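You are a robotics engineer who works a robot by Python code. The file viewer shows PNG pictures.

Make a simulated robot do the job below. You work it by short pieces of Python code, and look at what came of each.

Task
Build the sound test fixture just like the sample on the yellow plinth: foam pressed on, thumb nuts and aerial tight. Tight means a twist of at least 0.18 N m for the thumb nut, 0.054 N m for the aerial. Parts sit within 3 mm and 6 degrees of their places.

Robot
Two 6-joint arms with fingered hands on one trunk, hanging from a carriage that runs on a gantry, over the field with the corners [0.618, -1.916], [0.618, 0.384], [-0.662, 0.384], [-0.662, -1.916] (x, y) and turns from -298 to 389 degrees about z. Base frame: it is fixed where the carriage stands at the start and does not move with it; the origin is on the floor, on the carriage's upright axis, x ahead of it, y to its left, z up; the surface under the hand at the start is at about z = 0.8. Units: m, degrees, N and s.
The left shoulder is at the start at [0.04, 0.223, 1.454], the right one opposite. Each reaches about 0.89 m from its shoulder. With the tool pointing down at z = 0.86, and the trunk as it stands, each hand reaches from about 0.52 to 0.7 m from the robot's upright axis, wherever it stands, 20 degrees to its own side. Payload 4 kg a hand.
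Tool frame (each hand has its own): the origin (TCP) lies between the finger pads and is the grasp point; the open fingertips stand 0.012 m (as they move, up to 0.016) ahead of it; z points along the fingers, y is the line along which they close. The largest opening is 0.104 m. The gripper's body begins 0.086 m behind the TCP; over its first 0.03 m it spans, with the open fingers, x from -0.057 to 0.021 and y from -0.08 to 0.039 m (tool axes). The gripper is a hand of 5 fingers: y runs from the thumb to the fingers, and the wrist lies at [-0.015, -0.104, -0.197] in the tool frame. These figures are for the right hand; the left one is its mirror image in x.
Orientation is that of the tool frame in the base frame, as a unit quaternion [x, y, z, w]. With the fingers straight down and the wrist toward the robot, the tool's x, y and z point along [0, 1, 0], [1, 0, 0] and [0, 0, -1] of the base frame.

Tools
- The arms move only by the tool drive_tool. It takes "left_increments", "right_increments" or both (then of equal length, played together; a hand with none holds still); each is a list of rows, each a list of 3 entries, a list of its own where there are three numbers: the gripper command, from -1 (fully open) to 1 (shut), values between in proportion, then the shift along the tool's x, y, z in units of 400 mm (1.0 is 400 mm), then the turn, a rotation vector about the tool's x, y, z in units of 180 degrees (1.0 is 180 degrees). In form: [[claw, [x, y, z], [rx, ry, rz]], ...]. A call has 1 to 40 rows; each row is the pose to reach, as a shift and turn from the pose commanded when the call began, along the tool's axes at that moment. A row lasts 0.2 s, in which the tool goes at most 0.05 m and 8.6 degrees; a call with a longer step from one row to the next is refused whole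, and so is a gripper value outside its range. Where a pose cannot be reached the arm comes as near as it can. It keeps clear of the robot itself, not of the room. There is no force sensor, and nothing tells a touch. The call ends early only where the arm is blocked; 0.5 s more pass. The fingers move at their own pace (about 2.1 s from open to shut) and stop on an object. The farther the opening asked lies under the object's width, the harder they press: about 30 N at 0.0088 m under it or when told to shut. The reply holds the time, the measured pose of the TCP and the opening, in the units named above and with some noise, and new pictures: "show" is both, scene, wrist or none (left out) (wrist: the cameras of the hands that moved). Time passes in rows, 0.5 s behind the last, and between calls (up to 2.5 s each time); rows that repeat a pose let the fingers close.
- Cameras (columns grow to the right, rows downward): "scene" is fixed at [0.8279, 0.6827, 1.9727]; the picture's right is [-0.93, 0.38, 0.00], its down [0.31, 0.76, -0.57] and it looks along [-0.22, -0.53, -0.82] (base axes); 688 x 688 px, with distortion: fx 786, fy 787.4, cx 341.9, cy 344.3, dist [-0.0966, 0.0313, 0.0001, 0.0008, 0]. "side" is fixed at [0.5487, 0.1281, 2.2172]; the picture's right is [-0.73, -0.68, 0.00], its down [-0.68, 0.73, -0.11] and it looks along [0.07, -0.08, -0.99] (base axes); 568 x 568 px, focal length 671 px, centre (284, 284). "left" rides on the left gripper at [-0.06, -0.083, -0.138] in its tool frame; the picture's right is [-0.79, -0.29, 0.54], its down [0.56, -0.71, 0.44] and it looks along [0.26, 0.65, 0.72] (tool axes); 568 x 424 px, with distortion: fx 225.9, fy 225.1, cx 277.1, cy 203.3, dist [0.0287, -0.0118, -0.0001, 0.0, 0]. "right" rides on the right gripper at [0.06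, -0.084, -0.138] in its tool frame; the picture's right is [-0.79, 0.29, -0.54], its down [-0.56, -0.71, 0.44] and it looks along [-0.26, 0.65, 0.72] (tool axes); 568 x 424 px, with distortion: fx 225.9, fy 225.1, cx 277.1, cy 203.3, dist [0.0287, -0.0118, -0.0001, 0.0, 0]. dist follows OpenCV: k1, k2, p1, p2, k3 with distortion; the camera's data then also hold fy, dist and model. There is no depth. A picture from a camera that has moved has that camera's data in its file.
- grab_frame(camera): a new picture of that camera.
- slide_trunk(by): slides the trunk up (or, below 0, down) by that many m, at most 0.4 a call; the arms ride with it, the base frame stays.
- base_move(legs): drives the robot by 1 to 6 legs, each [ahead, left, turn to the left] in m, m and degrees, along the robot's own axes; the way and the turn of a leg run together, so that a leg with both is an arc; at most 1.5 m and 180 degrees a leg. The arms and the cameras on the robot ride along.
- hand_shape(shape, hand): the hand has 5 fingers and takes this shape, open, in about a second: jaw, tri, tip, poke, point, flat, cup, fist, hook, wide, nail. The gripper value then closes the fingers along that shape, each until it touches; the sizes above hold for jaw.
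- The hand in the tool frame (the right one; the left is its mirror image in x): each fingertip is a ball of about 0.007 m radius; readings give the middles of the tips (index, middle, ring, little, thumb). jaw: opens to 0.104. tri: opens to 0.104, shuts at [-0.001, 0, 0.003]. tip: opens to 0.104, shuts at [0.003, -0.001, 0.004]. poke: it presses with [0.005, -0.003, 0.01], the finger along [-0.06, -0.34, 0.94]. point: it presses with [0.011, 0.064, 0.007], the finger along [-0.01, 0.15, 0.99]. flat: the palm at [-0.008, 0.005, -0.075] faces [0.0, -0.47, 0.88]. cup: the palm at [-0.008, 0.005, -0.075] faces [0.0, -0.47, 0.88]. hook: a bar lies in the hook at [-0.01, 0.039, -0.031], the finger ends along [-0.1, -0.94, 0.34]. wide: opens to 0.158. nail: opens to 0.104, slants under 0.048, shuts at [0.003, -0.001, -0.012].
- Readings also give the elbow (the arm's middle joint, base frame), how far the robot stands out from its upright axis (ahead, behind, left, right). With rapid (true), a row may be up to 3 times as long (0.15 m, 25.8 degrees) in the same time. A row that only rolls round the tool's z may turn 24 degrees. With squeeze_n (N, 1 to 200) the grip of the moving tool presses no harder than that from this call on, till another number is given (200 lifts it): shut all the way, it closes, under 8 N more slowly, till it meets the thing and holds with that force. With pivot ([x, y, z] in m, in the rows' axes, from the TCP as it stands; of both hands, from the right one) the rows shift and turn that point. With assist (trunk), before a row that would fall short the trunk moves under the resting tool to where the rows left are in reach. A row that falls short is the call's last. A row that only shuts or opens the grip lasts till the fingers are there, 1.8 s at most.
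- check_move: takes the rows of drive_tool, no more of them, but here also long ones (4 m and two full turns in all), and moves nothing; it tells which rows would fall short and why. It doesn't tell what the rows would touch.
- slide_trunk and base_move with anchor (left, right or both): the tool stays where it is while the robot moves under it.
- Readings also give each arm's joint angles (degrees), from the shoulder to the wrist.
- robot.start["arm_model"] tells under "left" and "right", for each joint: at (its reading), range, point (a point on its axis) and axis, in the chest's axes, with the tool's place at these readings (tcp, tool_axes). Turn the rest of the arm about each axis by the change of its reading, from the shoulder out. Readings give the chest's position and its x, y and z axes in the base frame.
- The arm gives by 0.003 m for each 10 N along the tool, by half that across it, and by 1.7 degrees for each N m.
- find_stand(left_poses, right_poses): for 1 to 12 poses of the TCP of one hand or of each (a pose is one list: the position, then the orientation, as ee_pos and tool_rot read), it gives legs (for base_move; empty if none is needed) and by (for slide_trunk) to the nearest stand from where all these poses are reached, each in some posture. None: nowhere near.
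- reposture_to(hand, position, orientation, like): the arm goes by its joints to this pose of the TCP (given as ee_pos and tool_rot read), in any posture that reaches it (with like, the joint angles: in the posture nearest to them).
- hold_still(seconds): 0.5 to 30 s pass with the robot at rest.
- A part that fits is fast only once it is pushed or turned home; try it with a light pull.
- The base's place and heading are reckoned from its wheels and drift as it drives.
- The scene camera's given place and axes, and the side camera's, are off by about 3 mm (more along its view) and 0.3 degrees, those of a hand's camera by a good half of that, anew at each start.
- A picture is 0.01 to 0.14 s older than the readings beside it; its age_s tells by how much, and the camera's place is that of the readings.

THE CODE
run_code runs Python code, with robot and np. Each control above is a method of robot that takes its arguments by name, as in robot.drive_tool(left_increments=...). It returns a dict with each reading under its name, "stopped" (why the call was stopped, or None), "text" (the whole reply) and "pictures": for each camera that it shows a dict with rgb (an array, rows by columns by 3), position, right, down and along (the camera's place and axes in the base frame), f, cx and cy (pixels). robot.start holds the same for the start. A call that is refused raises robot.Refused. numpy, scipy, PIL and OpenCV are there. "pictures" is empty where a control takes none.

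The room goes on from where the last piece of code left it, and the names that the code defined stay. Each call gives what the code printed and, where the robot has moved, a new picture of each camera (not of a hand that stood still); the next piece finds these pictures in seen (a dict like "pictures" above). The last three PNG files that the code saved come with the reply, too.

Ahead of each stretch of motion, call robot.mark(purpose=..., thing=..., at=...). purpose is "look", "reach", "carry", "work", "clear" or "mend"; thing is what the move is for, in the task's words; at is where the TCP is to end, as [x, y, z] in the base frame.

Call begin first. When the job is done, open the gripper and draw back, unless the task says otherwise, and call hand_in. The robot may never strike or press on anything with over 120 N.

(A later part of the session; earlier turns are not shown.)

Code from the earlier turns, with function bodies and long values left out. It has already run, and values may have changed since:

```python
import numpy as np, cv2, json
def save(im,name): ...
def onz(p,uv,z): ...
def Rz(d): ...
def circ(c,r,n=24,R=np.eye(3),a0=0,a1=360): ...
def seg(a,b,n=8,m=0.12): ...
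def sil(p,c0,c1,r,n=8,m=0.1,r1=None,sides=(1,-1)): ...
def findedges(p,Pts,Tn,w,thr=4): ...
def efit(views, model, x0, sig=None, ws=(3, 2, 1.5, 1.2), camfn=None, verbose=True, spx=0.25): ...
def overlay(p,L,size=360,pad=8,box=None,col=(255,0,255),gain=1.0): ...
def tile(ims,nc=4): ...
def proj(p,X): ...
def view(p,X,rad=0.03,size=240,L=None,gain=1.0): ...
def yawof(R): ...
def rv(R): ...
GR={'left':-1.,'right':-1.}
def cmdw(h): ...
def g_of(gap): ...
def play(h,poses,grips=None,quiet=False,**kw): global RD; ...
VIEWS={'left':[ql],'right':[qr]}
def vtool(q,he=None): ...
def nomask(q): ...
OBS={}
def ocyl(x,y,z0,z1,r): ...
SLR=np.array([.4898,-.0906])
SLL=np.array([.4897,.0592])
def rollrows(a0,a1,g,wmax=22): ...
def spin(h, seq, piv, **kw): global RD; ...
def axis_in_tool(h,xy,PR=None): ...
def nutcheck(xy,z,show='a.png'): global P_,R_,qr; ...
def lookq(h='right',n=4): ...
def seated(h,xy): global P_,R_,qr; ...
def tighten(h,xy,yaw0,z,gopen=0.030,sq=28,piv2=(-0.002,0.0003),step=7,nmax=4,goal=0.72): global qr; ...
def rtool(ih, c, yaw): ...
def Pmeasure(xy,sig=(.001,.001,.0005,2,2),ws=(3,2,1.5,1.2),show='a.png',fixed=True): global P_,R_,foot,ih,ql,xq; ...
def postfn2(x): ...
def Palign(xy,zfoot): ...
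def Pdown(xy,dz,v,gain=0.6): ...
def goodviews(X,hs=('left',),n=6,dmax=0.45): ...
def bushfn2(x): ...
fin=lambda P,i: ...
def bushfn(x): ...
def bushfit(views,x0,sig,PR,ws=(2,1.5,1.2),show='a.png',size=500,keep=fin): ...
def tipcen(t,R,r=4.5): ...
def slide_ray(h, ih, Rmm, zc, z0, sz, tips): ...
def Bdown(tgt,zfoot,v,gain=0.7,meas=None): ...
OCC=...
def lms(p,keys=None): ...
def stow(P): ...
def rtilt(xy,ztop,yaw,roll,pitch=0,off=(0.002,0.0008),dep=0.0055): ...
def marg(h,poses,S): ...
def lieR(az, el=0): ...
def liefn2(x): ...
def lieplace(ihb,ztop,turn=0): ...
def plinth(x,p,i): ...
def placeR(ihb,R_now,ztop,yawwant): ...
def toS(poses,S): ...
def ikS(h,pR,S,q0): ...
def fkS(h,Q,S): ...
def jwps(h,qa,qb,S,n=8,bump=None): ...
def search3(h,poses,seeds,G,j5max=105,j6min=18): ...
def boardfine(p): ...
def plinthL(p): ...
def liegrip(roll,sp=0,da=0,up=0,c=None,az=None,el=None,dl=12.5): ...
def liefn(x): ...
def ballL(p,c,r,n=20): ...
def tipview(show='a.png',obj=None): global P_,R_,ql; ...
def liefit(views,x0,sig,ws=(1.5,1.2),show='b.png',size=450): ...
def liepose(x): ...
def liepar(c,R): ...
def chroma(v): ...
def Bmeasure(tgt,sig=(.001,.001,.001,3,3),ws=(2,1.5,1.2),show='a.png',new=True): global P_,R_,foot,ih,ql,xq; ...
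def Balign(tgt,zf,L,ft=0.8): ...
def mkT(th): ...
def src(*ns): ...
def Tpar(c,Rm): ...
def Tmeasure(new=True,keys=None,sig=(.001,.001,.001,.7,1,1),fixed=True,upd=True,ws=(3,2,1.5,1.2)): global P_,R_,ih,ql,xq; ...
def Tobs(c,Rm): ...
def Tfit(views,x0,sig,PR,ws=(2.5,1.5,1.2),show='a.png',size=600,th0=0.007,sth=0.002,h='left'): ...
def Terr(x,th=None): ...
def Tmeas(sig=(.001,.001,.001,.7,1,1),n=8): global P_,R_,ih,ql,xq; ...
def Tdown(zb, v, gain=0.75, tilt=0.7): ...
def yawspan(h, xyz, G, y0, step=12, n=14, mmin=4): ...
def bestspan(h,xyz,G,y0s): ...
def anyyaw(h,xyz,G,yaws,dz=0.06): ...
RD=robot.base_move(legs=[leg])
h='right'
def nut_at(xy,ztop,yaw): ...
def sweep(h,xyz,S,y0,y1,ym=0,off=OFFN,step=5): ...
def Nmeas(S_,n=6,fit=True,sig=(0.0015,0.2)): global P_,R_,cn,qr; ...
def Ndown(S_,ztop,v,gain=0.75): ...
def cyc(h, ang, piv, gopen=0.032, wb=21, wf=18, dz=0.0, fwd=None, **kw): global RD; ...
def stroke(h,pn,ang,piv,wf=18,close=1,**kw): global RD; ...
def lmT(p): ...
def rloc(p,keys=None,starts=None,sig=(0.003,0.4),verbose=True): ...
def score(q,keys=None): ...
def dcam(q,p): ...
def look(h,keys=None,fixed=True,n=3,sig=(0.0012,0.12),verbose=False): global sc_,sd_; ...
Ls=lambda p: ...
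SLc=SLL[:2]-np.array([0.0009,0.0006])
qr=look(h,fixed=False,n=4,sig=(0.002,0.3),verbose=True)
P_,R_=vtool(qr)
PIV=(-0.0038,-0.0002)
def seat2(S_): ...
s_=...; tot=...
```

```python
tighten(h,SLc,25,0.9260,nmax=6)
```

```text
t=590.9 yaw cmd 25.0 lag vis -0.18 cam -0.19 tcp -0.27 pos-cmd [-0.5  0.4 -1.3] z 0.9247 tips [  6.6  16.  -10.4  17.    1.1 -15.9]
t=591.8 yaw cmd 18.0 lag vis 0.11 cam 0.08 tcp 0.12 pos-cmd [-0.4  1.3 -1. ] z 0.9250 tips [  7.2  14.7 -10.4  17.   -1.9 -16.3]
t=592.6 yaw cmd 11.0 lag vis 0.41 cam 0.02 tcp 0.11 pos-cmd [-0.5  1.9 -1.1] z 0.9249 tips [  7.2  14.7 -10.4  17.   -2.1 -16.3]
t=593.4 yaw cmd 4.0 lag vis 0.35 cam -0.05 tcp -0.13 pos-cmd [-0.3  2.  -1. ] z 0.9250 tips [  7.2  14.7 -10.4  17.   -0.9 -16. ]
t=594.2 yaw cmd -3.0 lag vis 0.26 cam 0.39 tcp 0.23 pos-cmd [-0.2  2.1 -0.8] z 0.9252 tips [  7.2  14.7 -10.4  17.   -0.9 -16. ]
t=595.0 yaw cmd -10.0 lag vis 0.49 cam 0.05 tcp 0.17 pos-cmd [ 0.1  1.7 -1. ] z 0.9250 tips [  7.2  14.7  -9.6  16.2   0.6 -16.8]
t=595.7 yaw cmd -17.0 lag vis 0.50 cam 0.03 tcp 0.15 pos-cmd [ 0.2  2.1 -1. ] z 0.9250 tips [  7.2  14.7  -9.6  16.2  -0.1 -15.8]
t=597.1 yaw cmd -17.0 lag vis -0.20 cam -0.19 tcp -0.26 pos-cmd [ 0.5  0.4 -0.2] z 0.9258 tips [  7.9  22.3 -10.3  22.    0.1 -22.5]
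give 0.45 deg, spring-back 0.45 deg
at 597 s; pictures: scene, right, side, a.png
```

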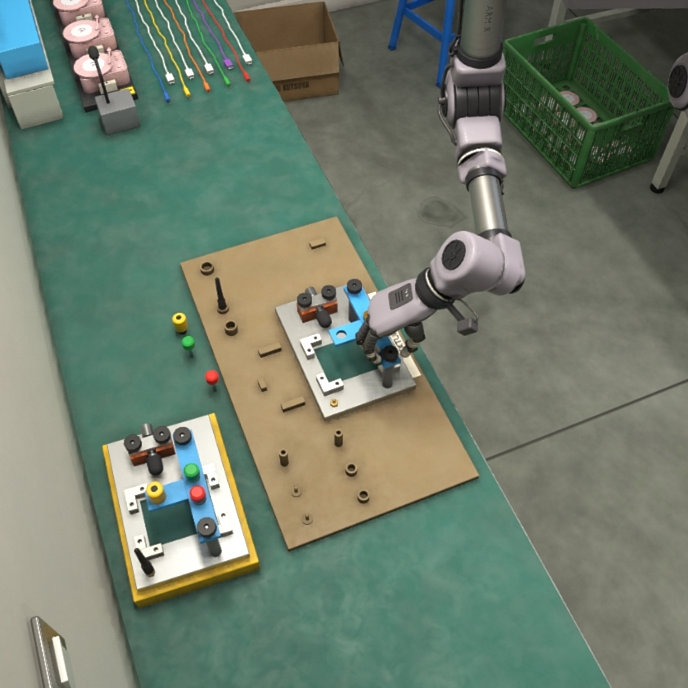

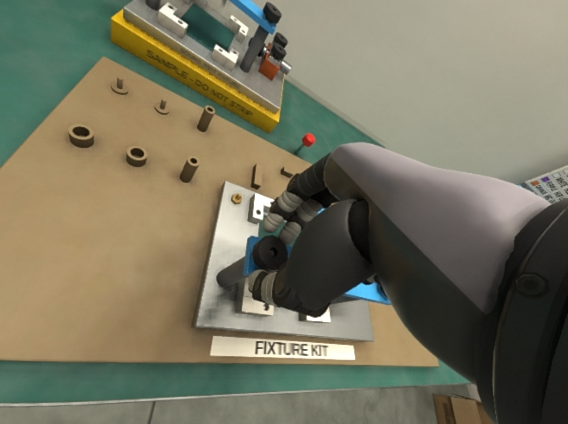

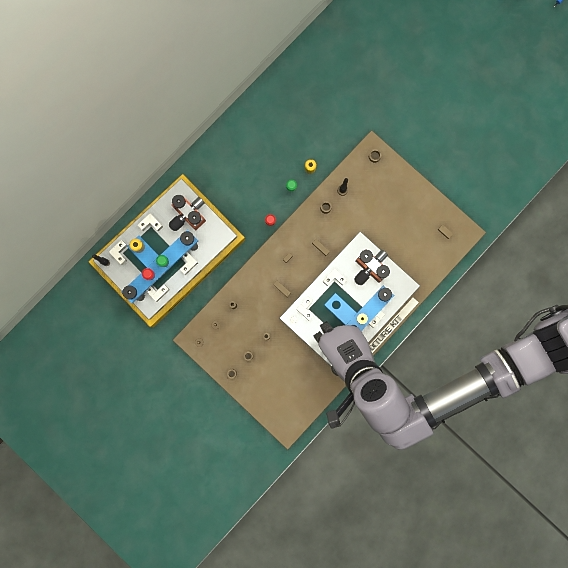

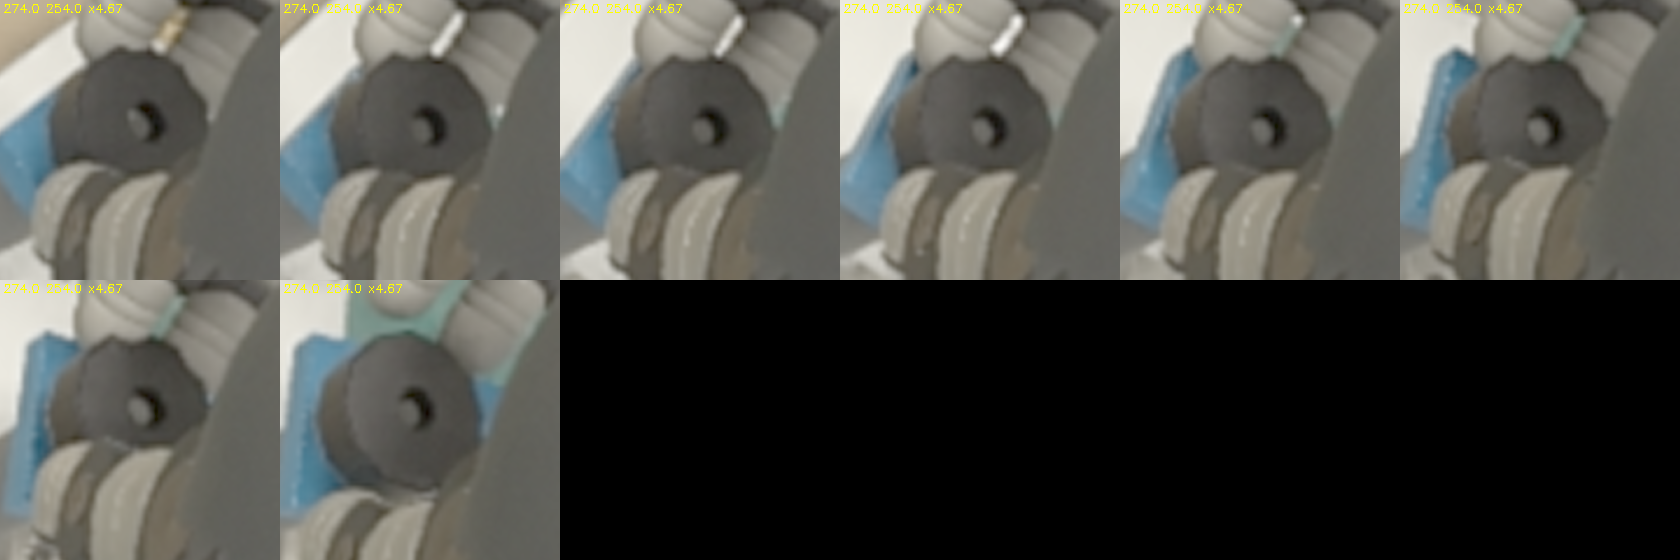

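```python
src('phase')
vs=VIEWS['right'][-8:]
def topview(v,c,rad=0.017,size=400):
    g=np.linspace(-rad,rad,size);X,Y=np.meshgrid(g,-g);P=np.c_[X.ravel()+c[0],Y.ravel()+c[1],np.full(X.size,c[2])]
    uv=proj(v,P).astype(np.float32).reshape(size,size,2);im=cv2.remap(v['f32'].astype(np.float32),uv[...,0],uv[...,1],cv2.INTER_CUBIC)
    im=(255*(np.clip(im,0,160)/160)**(1/1.3)).astype(np.uint8).copy()
    for a in range(0,360,30): cv2.circle(im,(int(size/2+size/2*0.0155/rad*np.cos(np.radians(a))),int(size/2-size/2*0.0155/rad*np.sin(np.radians(a)))),2,(255,0,255),-1)
    cv2.putText(im,'%.0f'%yawof(vtool(v)[1]),(3,14),0,0.5,(255,255,0),1)
    return im
save(tile([topview(v,np.r_[SLL[:2],0.9265]) for v in vs],4),'a.png')
```

```text
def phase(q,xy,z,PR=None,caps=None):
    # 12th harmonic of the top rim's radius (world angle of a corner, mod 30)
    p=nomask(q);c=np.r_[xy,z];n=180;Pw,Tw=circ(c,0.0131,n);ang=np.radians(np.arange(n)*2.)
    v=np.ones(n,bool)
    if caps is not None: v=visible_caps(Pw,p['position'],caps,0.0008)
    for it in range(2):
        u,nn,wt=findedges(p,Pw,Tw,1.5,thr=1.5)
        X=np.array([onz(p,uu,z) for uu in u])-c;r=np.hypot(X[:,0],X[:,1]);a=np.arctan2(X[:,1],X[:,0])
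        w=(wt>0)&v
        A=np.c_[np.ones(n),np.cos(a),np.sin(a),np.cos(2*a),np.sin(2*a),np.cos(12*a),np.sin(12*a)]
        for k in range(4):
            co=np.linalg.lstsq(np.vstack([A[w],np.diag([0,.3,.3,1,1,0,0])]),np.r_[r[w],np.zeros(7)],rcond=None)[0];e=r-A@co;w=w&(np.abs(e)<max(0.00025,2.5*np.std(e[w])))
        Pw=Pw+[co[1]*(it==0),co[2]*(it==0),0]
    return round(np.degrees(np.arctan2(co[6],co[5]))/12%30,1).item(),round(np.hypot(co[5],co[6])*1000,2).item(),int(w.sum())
at 597 s; pictures: a.png
```

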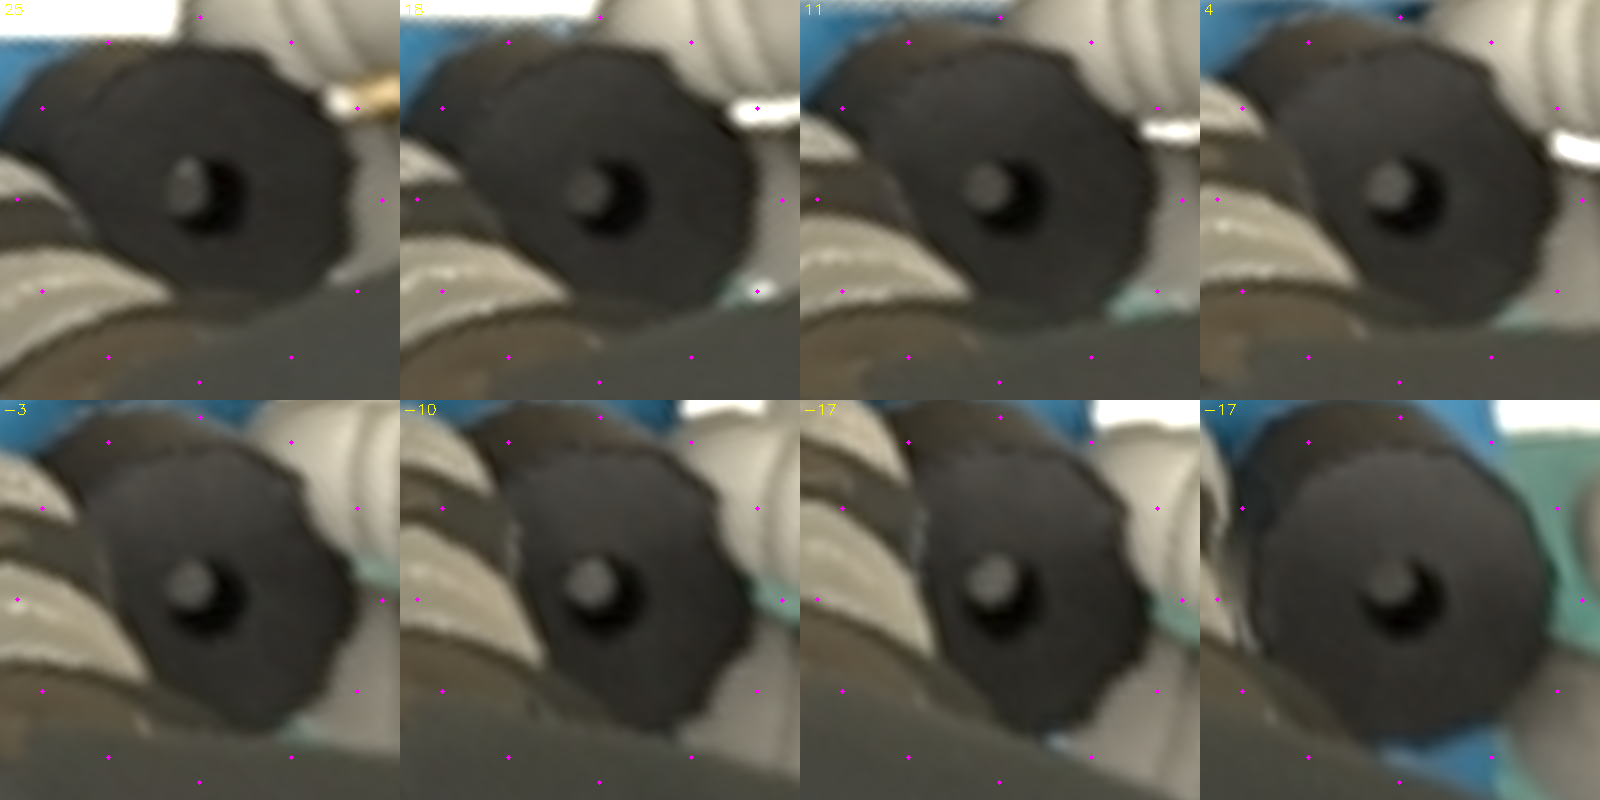

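```python
def phase2(v,xy,ztop,angs_top,angs_bot):
    # best 12-gon phase by edge fit, sectors given in the tool's frame (deg from tool +x towards +y)
    p=nomask(v);PR=vtool(v);out=[]
    pts=[];
    for z,ang in((ztop,angs_top),(ztop-0.0095,angs_bot)):
        for a in ang:
            d=PR[1]@[np.cos(np.radians(a)),np.sin(np.radians(a)),0];d[2]=0;d/=np.linalg.norm(d);pts.append((np.r_[xy,z]+0.0131*d,np.cross([0,0,1.],d),z))
    Pw=np.array([a[0] for a in pts]);Tw=np.array([a[1] for a in pts]);zs=np.array([a[2] for a in pts])
    u,nn,wt=findedges(p,Pw,Tw,1.8,thr=1.0)
    X=np.array([onz(p,uu,z) for uu,z in zip(u,zs)])[:,:2]-xy;r=np.hypot(*X.T);a=np.arctan2(X[:,1],X[:,0]);w=wt>0;t=(zs==ztop)*1.
    A=np.c_[t,t*np.cos(a),t*np.sin(a),1-t,(1-t)*np.cos(a),(1-t)*np.sin(a),np.cos(12*a),np.sin(12*a)]
    for k in range(3):
        co=np.linalg.lstsq(A[w],r[w],rcond=1e-4)[0];e=r-A@co;w=w&(np.abs(e)<max(0.0002,2.5*np.std(e[w])))
    return round(np.degrees(np.arctan2(co[7],co[6]))/12%30,1).item(),round(np.hypot(co[6],co[7])*1000,2).item(),int(w.sum())
for v in vs: print(round(yawof(vtool(v)[1])),phase2(v,SLL[:2],0.9265,[],np.arange(-25,30,2.)),phase2(v,SLL[:2],0.9265,np.arange(-30,35,2.),[]),phase2(v,SLL[:2],0.9265,np.arange(70,170,2.),[]))
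print()
for v in [x for x in VIEWS['right'] if np.linalg.norm(vtool(x)[0][:2]-SLR[:2])<0.012][-5:]: print(round(yawof(vtool(v)[1])),phase2(v,SLR[:2],0.9265,[],np.arange(-25,30,2.)),phase2(v,SLR[:2],0.9265,np.arange(-30,35,2.),[]),phase2(v,SLR[:2],0.9265,np.arange(70,170,2.),[]))
save(tile([overlay(q,[],420,box=(272,254,24),gain=2.4) for q in vs],4),'a.png')
```

```text
25 (13.6, 0.28, 23) (15.0, 0.32, 23) (13.4, 0.22, 47)
18 (7.5, 0.42, 18) (8.3, 0.01, 23) (12.8, 0.11, 48)
11 (4.3, 0.19, 17) (13.8, 0.07, 30) (7.8, 0.14, 50)
4 (27.5, 0.61, 28) (5.2, 0.15, 30) (1.2, 0.14, 49)
-3 (19.9, 0.33, 24) (29.1, 0.37, 31) (24.6, 0.24, 49)
-10 (17.2, 0.2, 27) (20.3, 0.08, 29) (13.6, 0.28, 45)
-17 (3.5, 0.25, 28) (4.6, 0.15, 33) (5.4, 0.28, 46)
-17 (6.9, 0.17, 28) (1.9, 0.34, 30) (7.8, 0.18, 49)

-15 (21.8, 0.08, 28) (1.0, 0.23, 33) (23.0, 0.24, 44)
-22 (18.9, 0.11, 28) (23.1, 0.34, 30) (19.6, 0.16, 46)
-29 (19.7, 0.14, 23) (1.0, 0.19, 30) (18.8, 0.16, 47)
-35 (17.7, 0.33, 27) (22.2, 0.4, 30) (15.7, 0.07, 45)
-36 (16.2, 0.17, 28) (17.9, 0.36, 29) (11.3, 0.14, 47)
at 597 s; pictures: a.png
```

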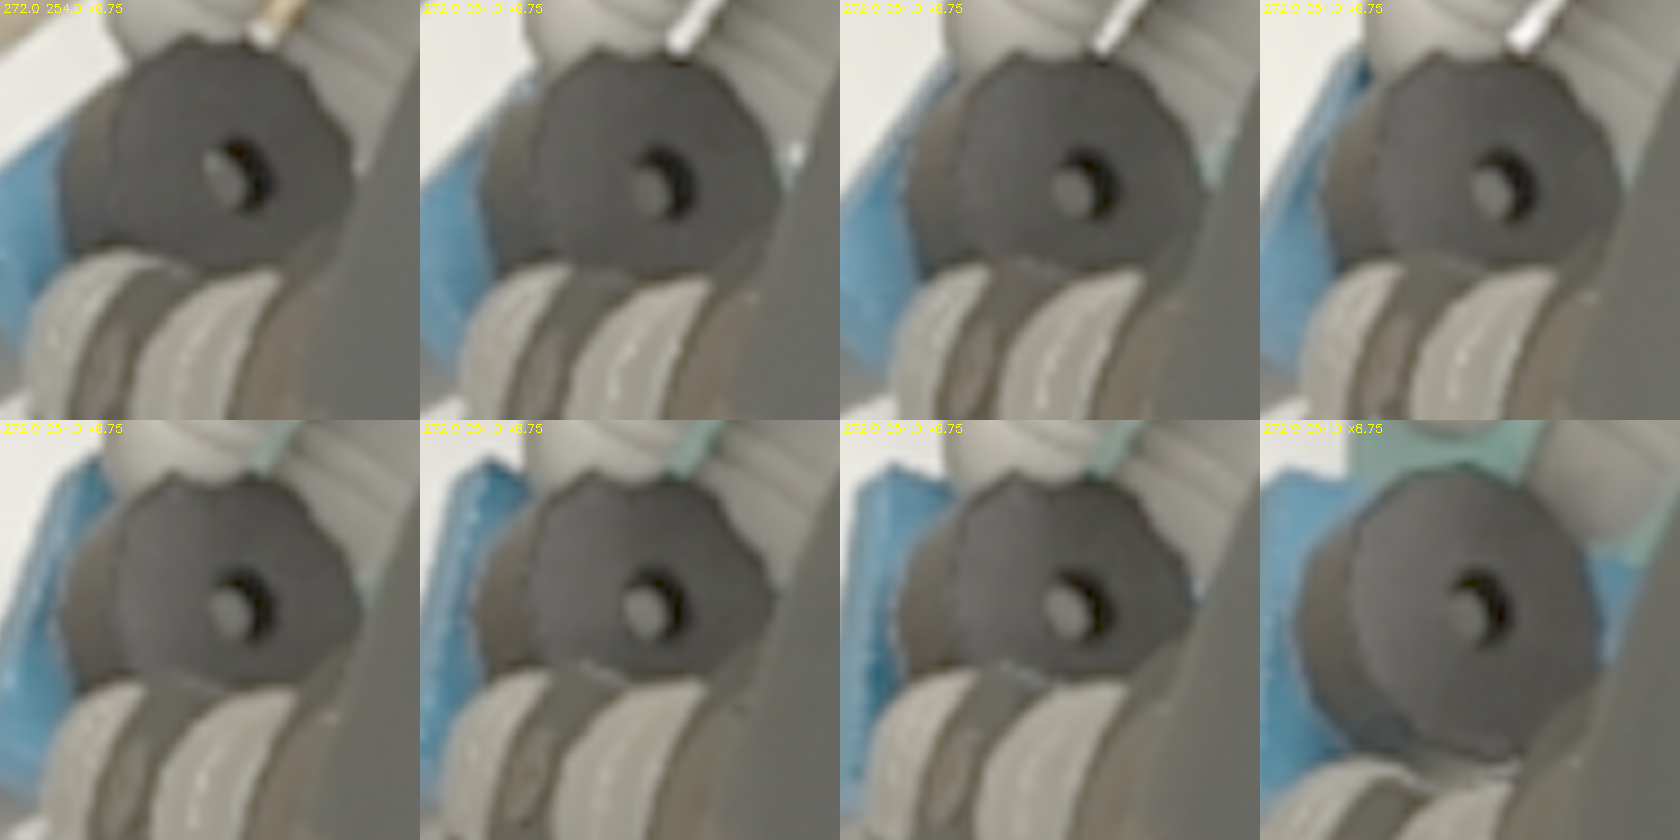

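```python
def near(xy,z0,z1): return [(i,x) for i,x in enumerate(VIEWS['right']) if np.linalg.norm(vtool(x)[0][:2]-xy)<0.013 and z0<vtool(x)[0][2]<z1]
for nm,xy,zt_,sel in(('R',SLR[:2],0.9265,slice(-10,None)),('c1',np.array([.522,-.130]),0.878,slice(-14,None)),('c2',np.array([.5682,-.1299]),0.878,slice(-11,None))):
    print(nm)
    for i,v in near(xy,zt_-0.006,zt_+0.006)[sel]:
        p_,R__=vtool(v);print(i,'%.2f'%yawof(R__),'z %.4f'%p_[2],(axis_in_tool(h,xy,(p_,R__))*1000).round(1),phase2(v,xy,zt_,[],np.arange(-25,30,2.)),phase2(v,xy,zt_,np.arange(-30,35,2.),[]),phase2(v,xy,zt_,np.arange(70,170,2.),[]))
```

```text
R
96 -62.11 z 0.9266 [-4.5  0.1] (20.3, 0.11, 27) (21.8, 0.33, 31) (25.4, 0.33, 46)
97 13.12 z 0.9258 [-5.6  0.6] (29.9, 0.21, 25) (26.5, 0.46, 30) (12.8, 0.25, 35)
98 -24.40 z 0.9257 [-6.4  1.2] (24.8, 0.11, 28) (21.2, 0.39, 33) (7.0, 0.3, 46)
99 -61.81 z 0.9254 [-8.5  1.7] (19.5, 0.35, 28) (19.6, 0.32, 24) (22.7, 1.16, 20)
100 -61.77 z 0.9262 [-8.3  1.7] (17.5, 0.32, 28) (28.7, 0.62, 24) (24.1, 0.5, 25)
101 -15.20 z 0.9239 [-2.5  1.6] (21.8, 0.08, 28) (1.0, 0.23, 33) (23.0, 0.24, 44)
102 -21.88 z 0.9242 [-3.4  1.5] (18.9, 0.11, 28) (23.1, 0.34, 30) (19.6, 0.16, 46)
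103 -28.59 z 0.9242 [-4.1  1.5] (19.7, 0.14, 23) (1.0, 0.19, 30) (18.8, 0.16, 47)
104 -34.91 z 0.9242 [-4.5  1.3] (17.7, 0.33, 27) (22.2, 0.4, 30) (15.7, 0.07, 45)
105 -35.87 z 0.9251 [-2.2  0.4] (16.2, 0.17, 28) (17.9, 0.36, 29) (11.3, 0.14, 47)
c1
43 -21.02 z 0.8782 [-5.4  1.6] (8.0, 0.11, 25) (8.2, 0.23, 31) (13.3, 0.07, 37)
44 -20.88 z 0.8775 [-4.4  1.1] (1.1, 0.3, 26) (8.1, 0.18, 28) (26.1, 0.33, 43)
45 -21.11 z 0.8778 [-5.4 -0.1] (26.7, 0.27, 23) (5.2, 0.24, 29) (4.6, 0.13, 46)
46 -20.52 z 0.8774 [-5.9  0.9] (8.4, 0.2, 25) (1.2, 0.29, 33) (6.4, 0.02, 42)
47 -20.63 z 0.8779 [-10.9   0.9] (15.1, 0.99, 22) (5.8, 0.57, 29) (26.2, 0.32, 20)
48 -20.63 z 0.8779 [-11.1   1.3] (12.2, 0.57, 18) (22.4, 0.33, 20) (27.9, 0.46, 21)
49 28.80 z 0.8765 [-5.1  1.1] (22.1, 0.22, 24) (7.1, 0.14, 30) (28.1, 0.11, 38)
50 21.40 z 0.8765 [-6.2  1.6] (11.1, 0.35, 26) (21.1, 0.29, 31) (26.1, 0.11, 38)
51 13.44 z 0.8767 [-6.9  1.7] (5.2, 0.69, 25) (6.3, 0.6, 28) (19.3, 0.22, 39)
52 5.29 z 0.8768 [-9.2  1.3] (22.1, 0.54, 17) (6.3, 0.82, 27) (25.5, 0.29, 23)
53 28.85 z 0.8759 [-4.4  0.9] (17.5, 0.08, 24) (1.0, 0.38, 30) (24.9, 0.12, 39)
54 22.61 z 0.8762 [-5.3  1.1] (11.8, 0.22, 27) (23.7, 0.33, 29) (21.6, 0.18, 36)
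55 15.56 z 0.8764 [-5.7  1.3] (3.8, 0.58, 28) (13.4, 0.41, 28) (27.6, 0.02, 45)
56 15.07 z 0.8772 [-3.5  1. ] (26.0, 0.22, 28) (18.3, 0.41, 26) (25.0, 0.33, 42)
c2
67 -109.51 z 0.8780 [-5.6 -0.4] (5.6, 0.4, 25) (20.9, 0.08, 30) (6.3, 0.41, 47)
68 -109.77 z 0.8781 [-5.4 -0.1] (4.9, 0.54, 24) (5.4, 0.2, 28) (8.7, 0.42, 48)
69 5.35 z 0.8785 [-4.4  0.4] (13.2, 0.27, 28) (2.0, 0.45, 26) (26.9, 0.12, 48)
70 -34.69 z 0.8788 [-4.8 -0.1] (6.7, 0.2, 28) (24.5, 0.49, 26) (17.5, 0.18, 48)
71 -74.49 z 0.8788 [-5.7 -0.6] (3.5, 0.84, 28) (5.2, 0.09, 32) (26.3, 0.04, 50)
72 -109.41 z 0.8794 [-8.3 -1.1] (14.8, 0.22, 19) (2.4, 0.39, 26) (21.1, 0.58, 27)
73 -34.99 z 0.8777 [-2.1  0.9] (24.5, 0.19, 27) (24.2, 0.26, 30) (19.9, 0.05, 50)
74 -41.44 z 0.8776 [-2.8  0.8] (21.5, 0.14, 28) (17.9, 0.67, 26) (24.9, 0.04, 47)
75 -48.58 z 0.8778 [-3.3  0.8] (29.7, 0.23, 25) (8.7, 0.59, 30) (1.3, 0.07, 48)
76 -55.32 z 0.8779 [-3.7  0.9] (20.6, 0.16, 28) (27.1, 0.18, 27) (26.3, 0.16, 49)
77 -55.92 z 0.8779 [-2.   1.1] (20.8, 0.18, 28) (2.0, 0.39, 27) (21.5, 0.24, 46)
at 597 s; pictures: none, as the robot has not moved
```

```python
def tighten2(h,xy,xyv,yaw0,z,zt_,gopen=0.030,sq=28,piv2=(-0.002,0.0003),step=10,nmax=8,goal=1.0,tipmin=0.009,release=True):
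    global qr
    go_=g_of(gopen);p0,Rr0=cmdw(h);dy=(yaw0-yawof(Rr0)+180)%360-180
    if abs(dy)>8: spin(h,[(go_,0)]*int(GR[h]>0.9)+rollrows(0,-(dy-7),go_,23.5),axis_in_tool(h,xy))
    Rn=Rz(dy)@Rr0;pn=np.r_[xy,z]-Rn@np.r_[piv2,0]
    play(h,[(pn,Rn),(pn,Rn),(pn,Rn)],[go_,1.0,1.0],squeeze_n=sq,quiet=True)
    lag=lambda q:rv(vtool(q)[1]@cmdw(h)[1].T)[2]
    def lk():
        q=lookq(h,n=6);print('      phase',phase2(q,xyv,zt_,[],np.arange(-25,30,2.)),phase2(q,xyv,zt_,np.arange(70,170,2.),[]));return q
    sn=[lk()];l0=lag(sn[0])
    for k in range(nmax):
        spin(h,[(1.0,step/2),(1.0,step)],piv2);sn.append(lk());l1=lag(sn[-1])
        if l1-l0>goal or RD[h+'_fingertips'][0][1]<tipmin: break
    if release: spin(h,[(go_,0)],piv2);sn.append(lk())
    qr=sn[-1];print('give %.2f deg, spring-back %.2f deg'%(l1-l0,l1-lag(sn[-1])))
    save(tile([overlay(q,[],330,box=(272,254,26),gain=2.3) for q in sn],5),'a.png')
tighten2(h,SLc,SLL[:2],45,0.9262,0.9265,nmax=9)
```

```text
t=600.3 yaw cmd 45.0 lag vis -0.09 cam -0.09 tcp -0.05 pos-cmd [ 1.5  0.1 -0.7] z 0.9255 tips [  6.4  16.3  -9.5  15.2  -0.7 -18.2]
      phase (4.6, 0.19, 25) (17.5, 0.09, 50)
t=601.2 yaw cmd 35.0 lag vis 0.05 cam 0.15 tcp -0.04 pos-cmd [ 0.6  0.7 -0.7] z 0.9255 tips [  7.6  14.8 -10.2  15.7  -4.1 -16.6]
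      phase (29.7, 0.23, 23) (9.6, 0.05, 50)
t=602.0 yaw cmd 25.0 lag vis 0.40 cam 0.28 tcp 0.30 pos-cmd [ 0.5  2.2 -0.5] z 0.9257 tips [  7.4  13.2 -10.2  15.7   0.2 -17.2]
      phase (19.1, 0.29, 24) (18.4, 0.16, 47)
t=602.9 yaw cmd 15.0 lag vis 0.34 cam 0.13 tcp 0.10 pos-cmd [ 0.7  2.7 -0.4] z 0.9258 tips [  7.4  13.2 -10.2  15.7   0.2 -17.2]
      phase (16.8, 0.23, 12) (23.7, 0.05, 44)
t=603.7 yaw cmd 5.0 lag vis 0.17 cam 0.23 tcp 0.17 pos-cmd [ 0.9  3.3 -0.3] z 0.9259 tips [  6.5  11.8  -9.9  16.5  -1.2 -16.9]
      phase (12.7, 0.12, 22) (12.7, 0.02, 46)
t=604.6 yaw cmd -5.0 lag vis 0.59 cam 0.37 tcp 0.36 pos-cmd [ 1.4  3.8 -0.4] z 0.9258 tips [  6.5  11.8  -9.9  16.5  -2.1 -16.9]
      phase (6.9, 0.29, 25) (29.9, 0.07, 50)
t=605.4 yaw cmd -15.0 lag vis 0.80 cam 0.51 tcp 0.44 pos-cmd [ 1.8  3.9 -0.4] z 0.9258 tips [  6.5  11.8  -9.9  16.5  -0.8 -16.9]
      phase (0.6, 0.3, 26) (11.6, 0.32, 50)
t=606.1 yaw cmd -25.0 lag vis 0.70 cam 0.56 tcp 0.49 pos-cmd [ 2.2  4.2 -0.6] z 0.9256 tips [  7.4  11.   -9.9  16.5  -1.  -17. ]
      phase (0.3, 0.07, 26) (3.7, 0.31, 50)
t=606.9 yaw cmd -35.0 lag vis 1.08 cam 0.77 tcp 0.78 pos-cmd [ 2.6  3.9 -0.6] z 0.9256 tips [  7.4  11.   -9.9  16.5  -1.  -17. ]
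      phase (20.3, 0.02, 25) (23.9, 0.29, 49)
t=608.3 yaw cmd -35.0 lag vis -0.04 cam 0.07 tcp 0.01 pos-cmd [ 0.2  0.7 -1.7] z 0.9245 tips [  7.4  22.2 -10.5  21.8   0.  -23.3]
      phase (19.3, 0.21, 28) (19.6, 0.16, 50)
give 1.17 deg, spring-back 1.12 deg
at 608 s; pictures: scene, right, side, a.png
```

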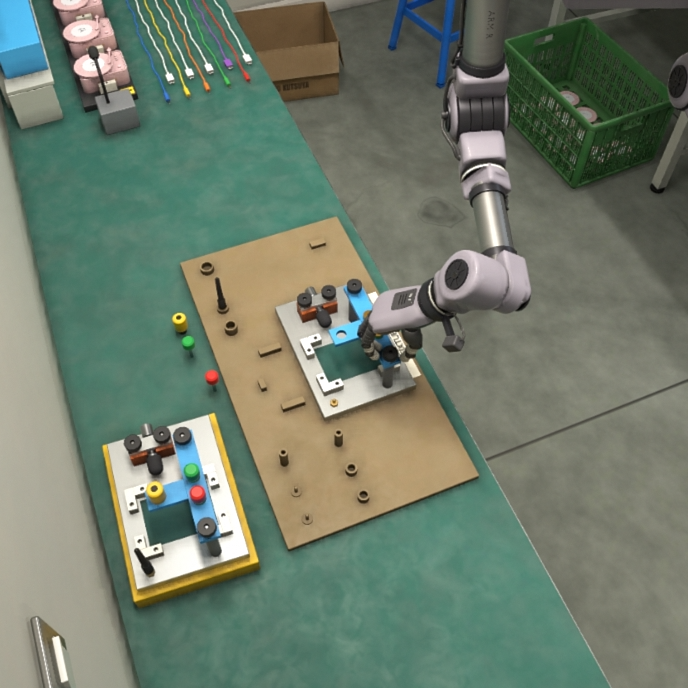

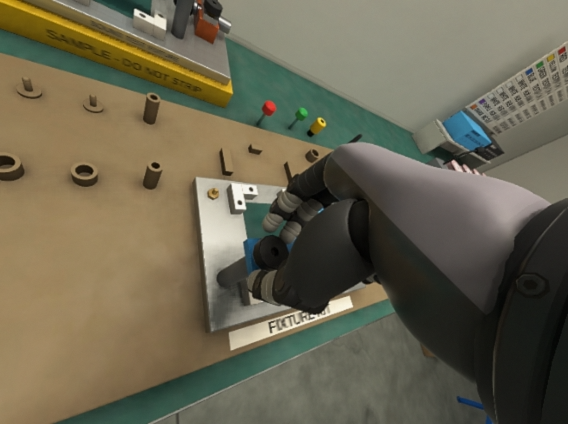

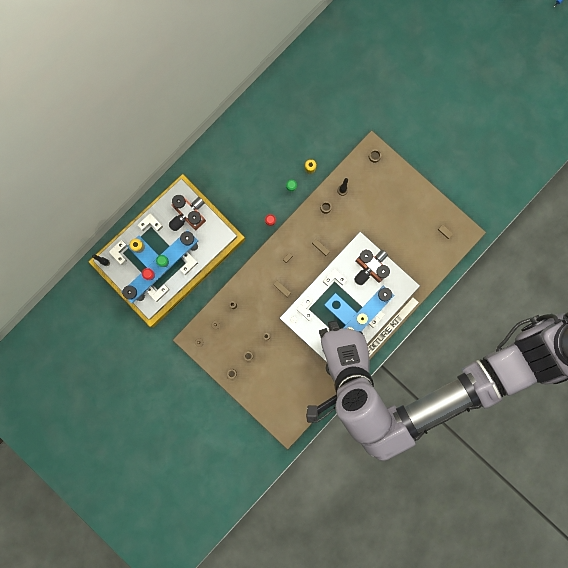

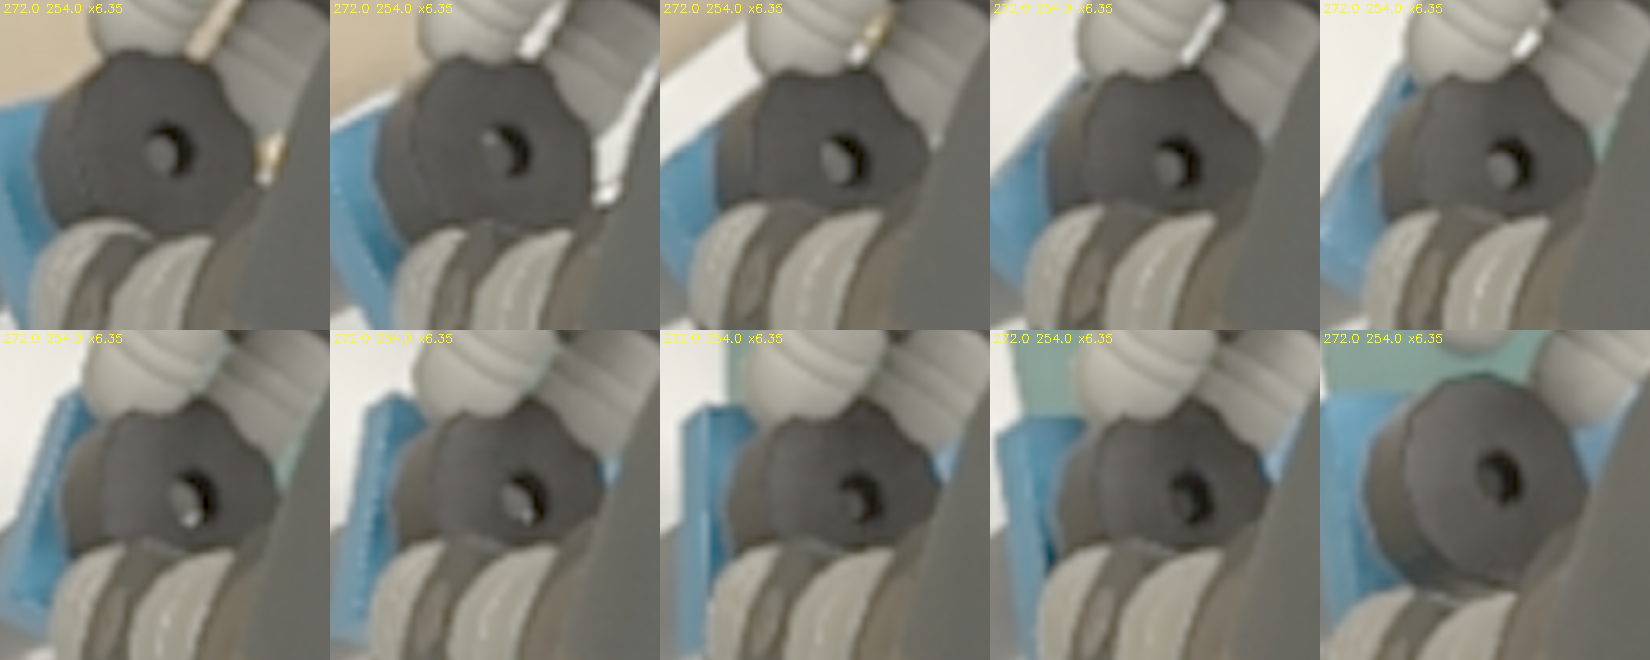

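```python
OBS['nut4']=ocyl(SLL[0],SLL[1],0.9125,0.9265,0.0135);OCC.append('nut4')
J0=np.array([0.588,0.0617,0.834])
gv=goodviews(J0,('left','right'),n=12,dmax=0.3)
print([(round(d,3),k) for d,k,v in gv])
save(tile([view(v,J0,0.014,330,None,1.4) for d,k,v in gv],4),'a.png')
Xs=stow(np.array([0.588,0.0617,0.845]));gs=goodviews(Xs,('left','right'),n=8,dmax=0.6);print([(round(d,3),k) for d,k,v in gs])
save(tile([view(v,Xs+[0,0,0.02],0.06,400,None,1.4) for d,k,v in gs],4),'b.png')
A0=np.array([0.701,-0.2131,0.85]);ga=goodviews(A0,('left','right'),n=8,dmax=0.3);print([(round(d,3),k) for d,k,v in ga])
save(tile([view(v,A0,0.055,400,None,1.8) for d,k,v in ga],4),'c.png')
```

```text
[(np.float64(0.129), ('right', 18)), (np.float64(0.13), ('right', 17)), (np.float64(0.158), ('right', 7)), (np.float64(0.165), ('left', 54)), (np.float64(0.171), ('right', 122)), (np.float64(0.171), ('right', 24)), (np.float64(0.174), ('left', 50)), (np.float64(0.178), ('right', 69)), (np.float64(0.185), ('right', 104)), (np.float64(0.188), ('right', 6)), (np.float64(0.195), ('right', 3)), (np.float64(0.209), ('right', 98))]
[(np.float64(0.187), ('left', 58)), (np.float64(0.195), ('left', 55)), (np.float64(0.232), ('left', 63)), (np.float64(0.249), ('left', 62)), (np.float64(0.278), ('left', 4)), (np.float64(0.293), ('left', 3)), (np.float64(0.316), ('left', 41)), (np.float64(0.318), ('left', 25))]
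[(np.float64(0.11), ('right', 107)), (np.float64(0.126), ('right', 106)), (np.float64(0.131), ('left', 74)), (np.float64(0.136), ('right', 80)), (np.float64(0.146), ('left', 72)), (np.float64(0.153), ('right', 79)), (np.float64(0.155), ('right', 12)), (np.float64(0.164), ('right', 10))]
at 608 s; pictures: a.png, b.png, c.png
```

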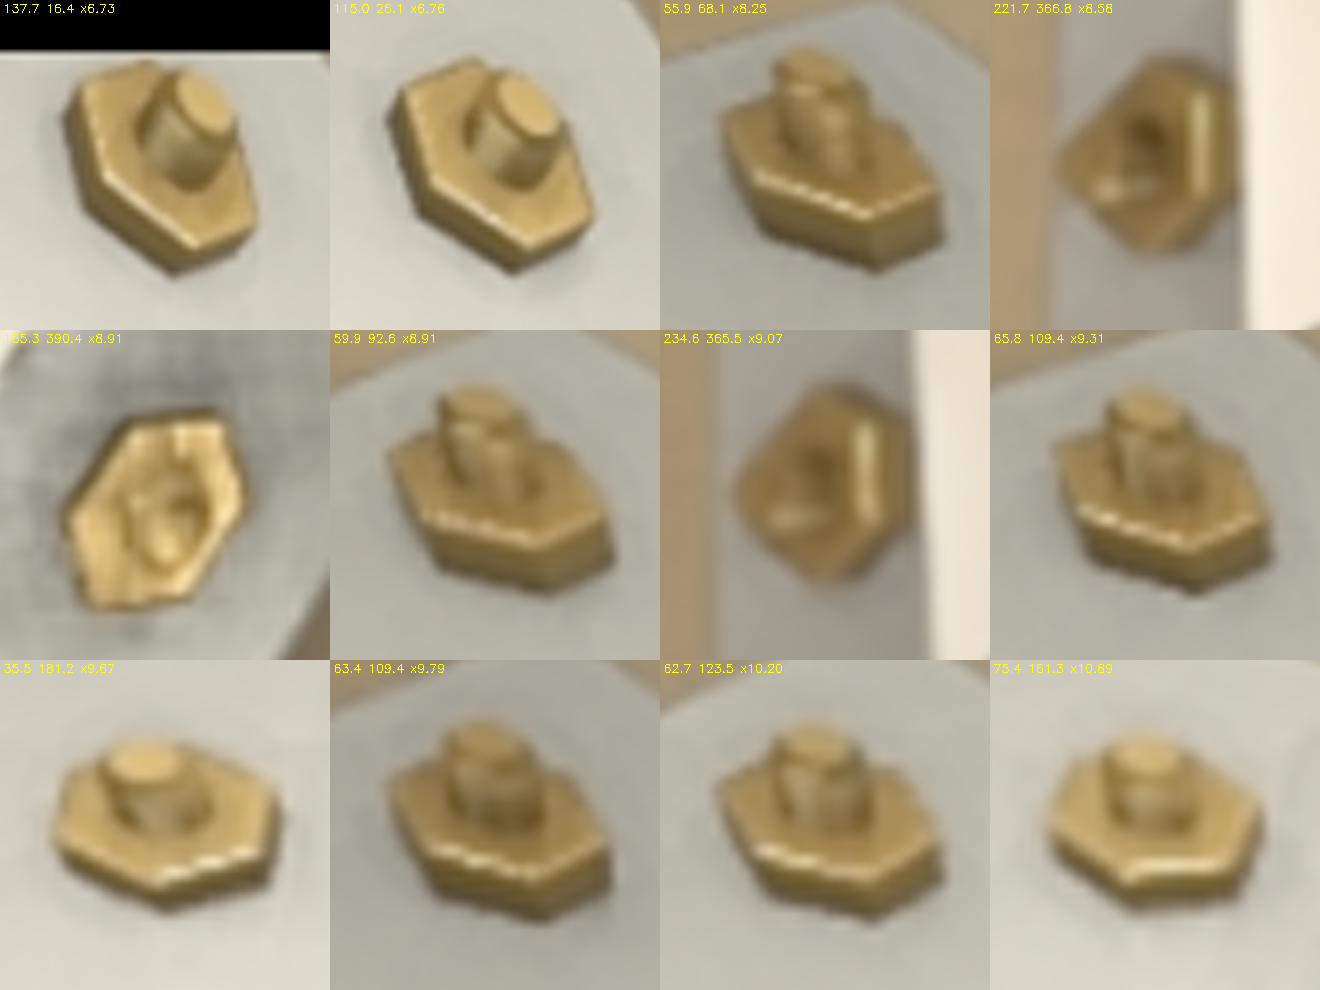

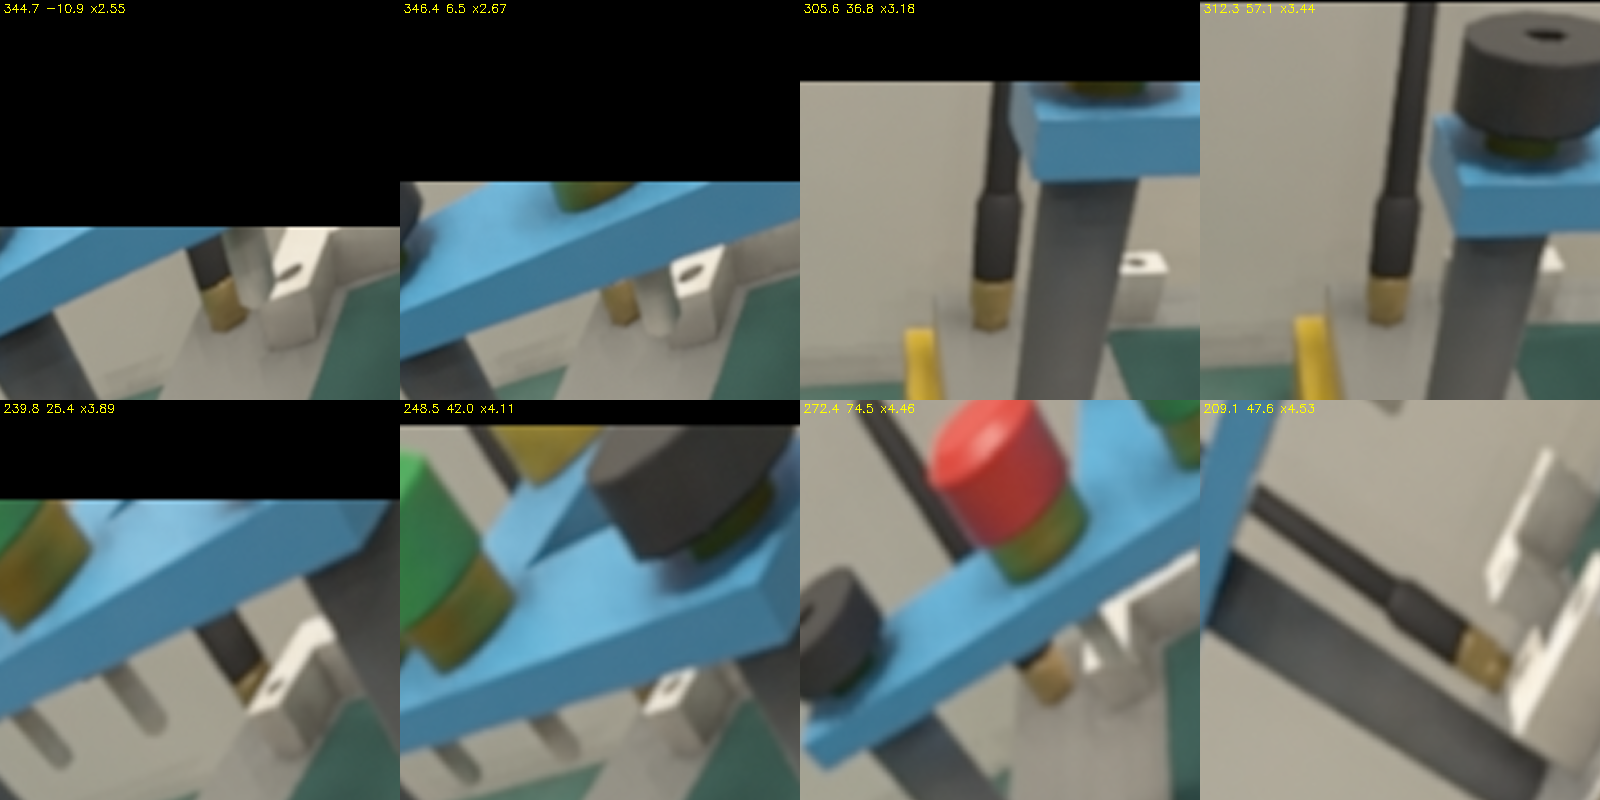

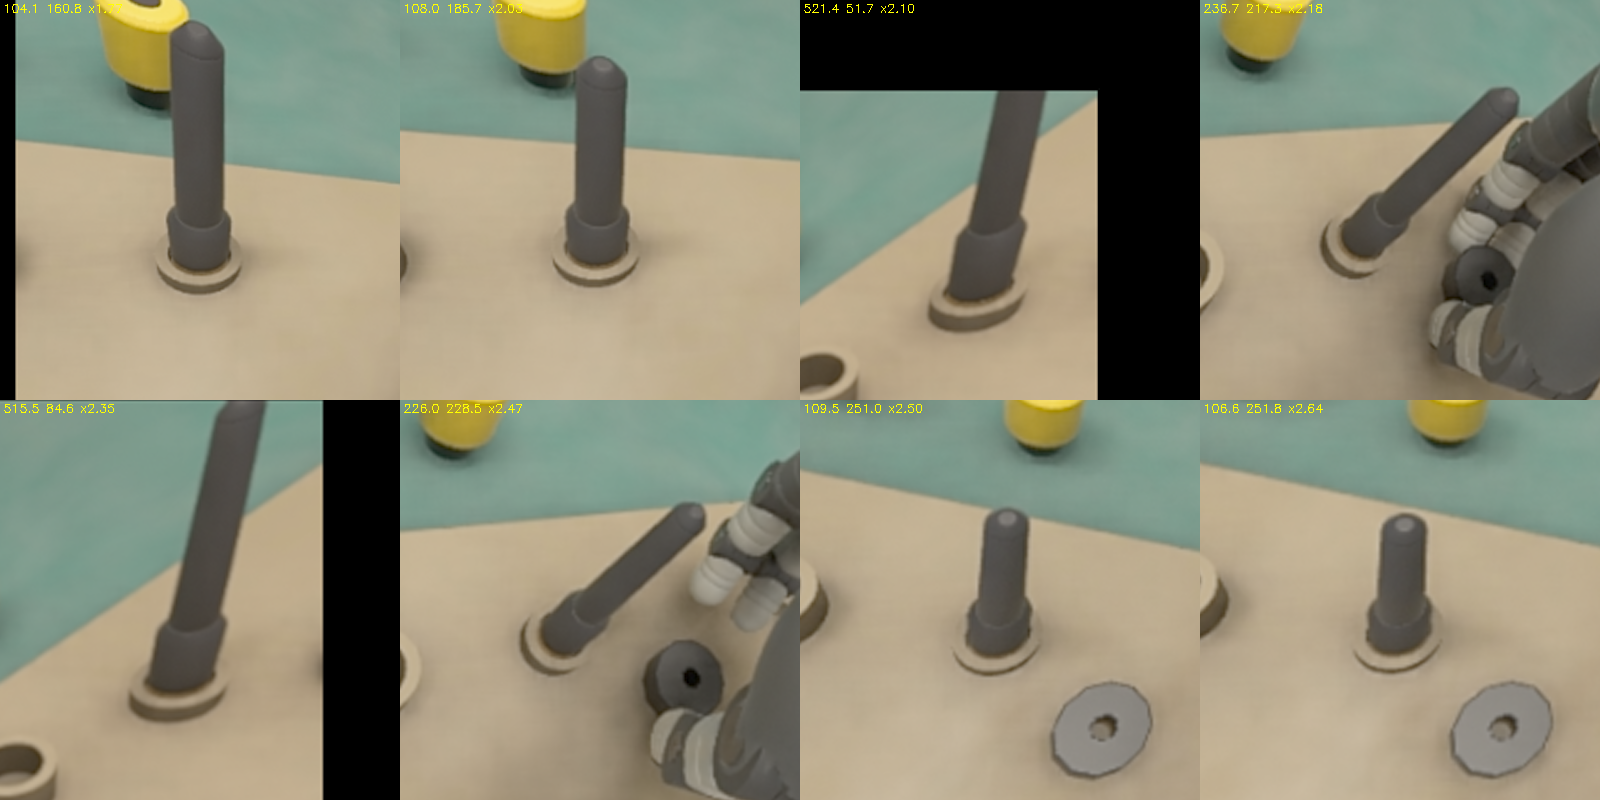

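```python
ZP=0.8284
def jackm(x,p,i):
    X,Y,Rh,ph,hh,rs,hs=x
    V=np.array([[X+Rh*np.cos(t),Y+Rh*np.sin(t),ZP+hh] for t in np.radians(ph+60*np.arange(6))]);cam=p['position']
    L=[]
    for k in range(6):
        a,b=V[k],V[(k+1)%6];nrm=(a+b)/2-[X,Y,ZP+hh]
        front=JF[i][k]
        L+=[seg(a-[0,0,hh],b-[0,0,hh],5,0.15)] if front else [seg(a,b,5,0.15)]
    L+=[circ(np.array([X,Y,ZP+hs]),rs-0.0006,14)]+sil(p,[X,Y,ZP+hh+0.001],[X,Y,ZP+hs-0.001],rs,3)
    return L
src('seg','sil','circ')
vj=[VIEWS['right'][i] for i in(17,7,122,24,69,104,98)]+[v for d,k,v in goodviews(J0,('right',),n=30,dmax=0.24) if k[1]>125][:3]
best=None
for ph in(0,15,30,45):
    JF=[[ (np.array([np.cos(np.radians(ph+30+60*k)),np.sin(np.radians(ph+30+60*k))])@(v['position'][:2]-J0[:2]))>0.007 for k in range(6)] for v in vj]
    x=efit([nomask(v) for v in vj],jackm,[0.588,0.0617,0.008,ph,0.004,0.003,0.010],[.001,.001,.001,20,.002,.001,.002],ws=(2.5,1.5,1.2))
    if ph==0: xj=x;save(tile([view(v,J0,0.014,330,jackm(x,v,i),1.4) for i,v in enumerate(vj)],5),'a.png')
    if ph==30: xj2=x;save(tile([view(v,J0,0.014,330,jackm(x,v,i),1.4) for i,v in enumerate(vj)],5),'b.png')
```

```text
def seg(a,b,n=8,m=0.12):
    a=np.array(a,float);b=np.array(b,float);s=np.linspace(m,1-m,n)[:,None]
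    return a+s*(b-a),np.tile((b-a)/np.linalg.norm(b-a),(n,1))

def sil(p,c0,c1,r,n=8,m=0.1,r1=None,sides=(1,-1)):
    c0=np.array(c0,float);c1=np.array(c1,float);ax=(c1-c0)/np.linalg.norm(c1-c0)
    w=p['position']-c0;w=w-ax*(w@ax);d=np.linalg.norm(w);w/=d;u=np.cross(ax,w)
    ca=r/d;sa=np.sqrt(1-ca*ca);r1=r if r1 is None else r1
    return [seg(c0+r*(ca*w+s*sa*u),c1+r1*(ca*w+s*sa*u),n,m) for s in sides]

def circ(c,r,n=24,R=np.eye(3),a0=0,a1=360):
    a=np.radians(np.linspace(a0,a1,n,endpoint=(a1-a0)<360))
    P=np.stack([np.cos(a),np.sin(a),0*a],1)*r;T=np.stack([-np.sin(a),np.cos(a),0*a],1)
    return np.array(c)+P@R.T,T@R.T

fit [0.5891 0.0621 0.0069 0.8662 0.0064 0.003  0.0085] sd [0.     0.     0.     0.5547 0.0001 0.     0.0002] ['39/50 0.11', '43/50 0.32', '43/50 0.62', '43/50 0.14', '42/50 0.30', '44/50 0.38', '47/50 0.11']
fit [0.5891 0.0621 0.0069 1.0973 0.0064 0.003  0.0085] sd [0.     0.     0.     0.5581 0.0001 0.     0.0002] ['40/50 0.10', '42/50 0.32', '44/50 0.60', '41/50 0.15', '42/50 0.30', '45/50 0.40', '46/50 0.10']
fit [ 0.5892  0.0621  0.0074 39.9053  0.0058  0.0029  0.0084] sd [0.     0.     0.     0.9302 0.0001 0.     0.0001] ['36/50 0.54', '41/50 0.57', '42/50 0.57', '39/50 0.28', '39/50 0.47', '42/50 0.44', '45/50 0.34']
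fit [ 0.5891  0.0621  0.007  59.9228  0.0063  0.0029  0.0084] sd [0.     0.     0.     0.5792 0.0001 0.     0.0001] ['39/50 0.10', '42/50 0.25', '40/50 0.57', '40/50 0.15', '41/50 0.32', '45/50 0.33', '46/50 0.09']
at 608 s; pictures: a.png, b.png
```

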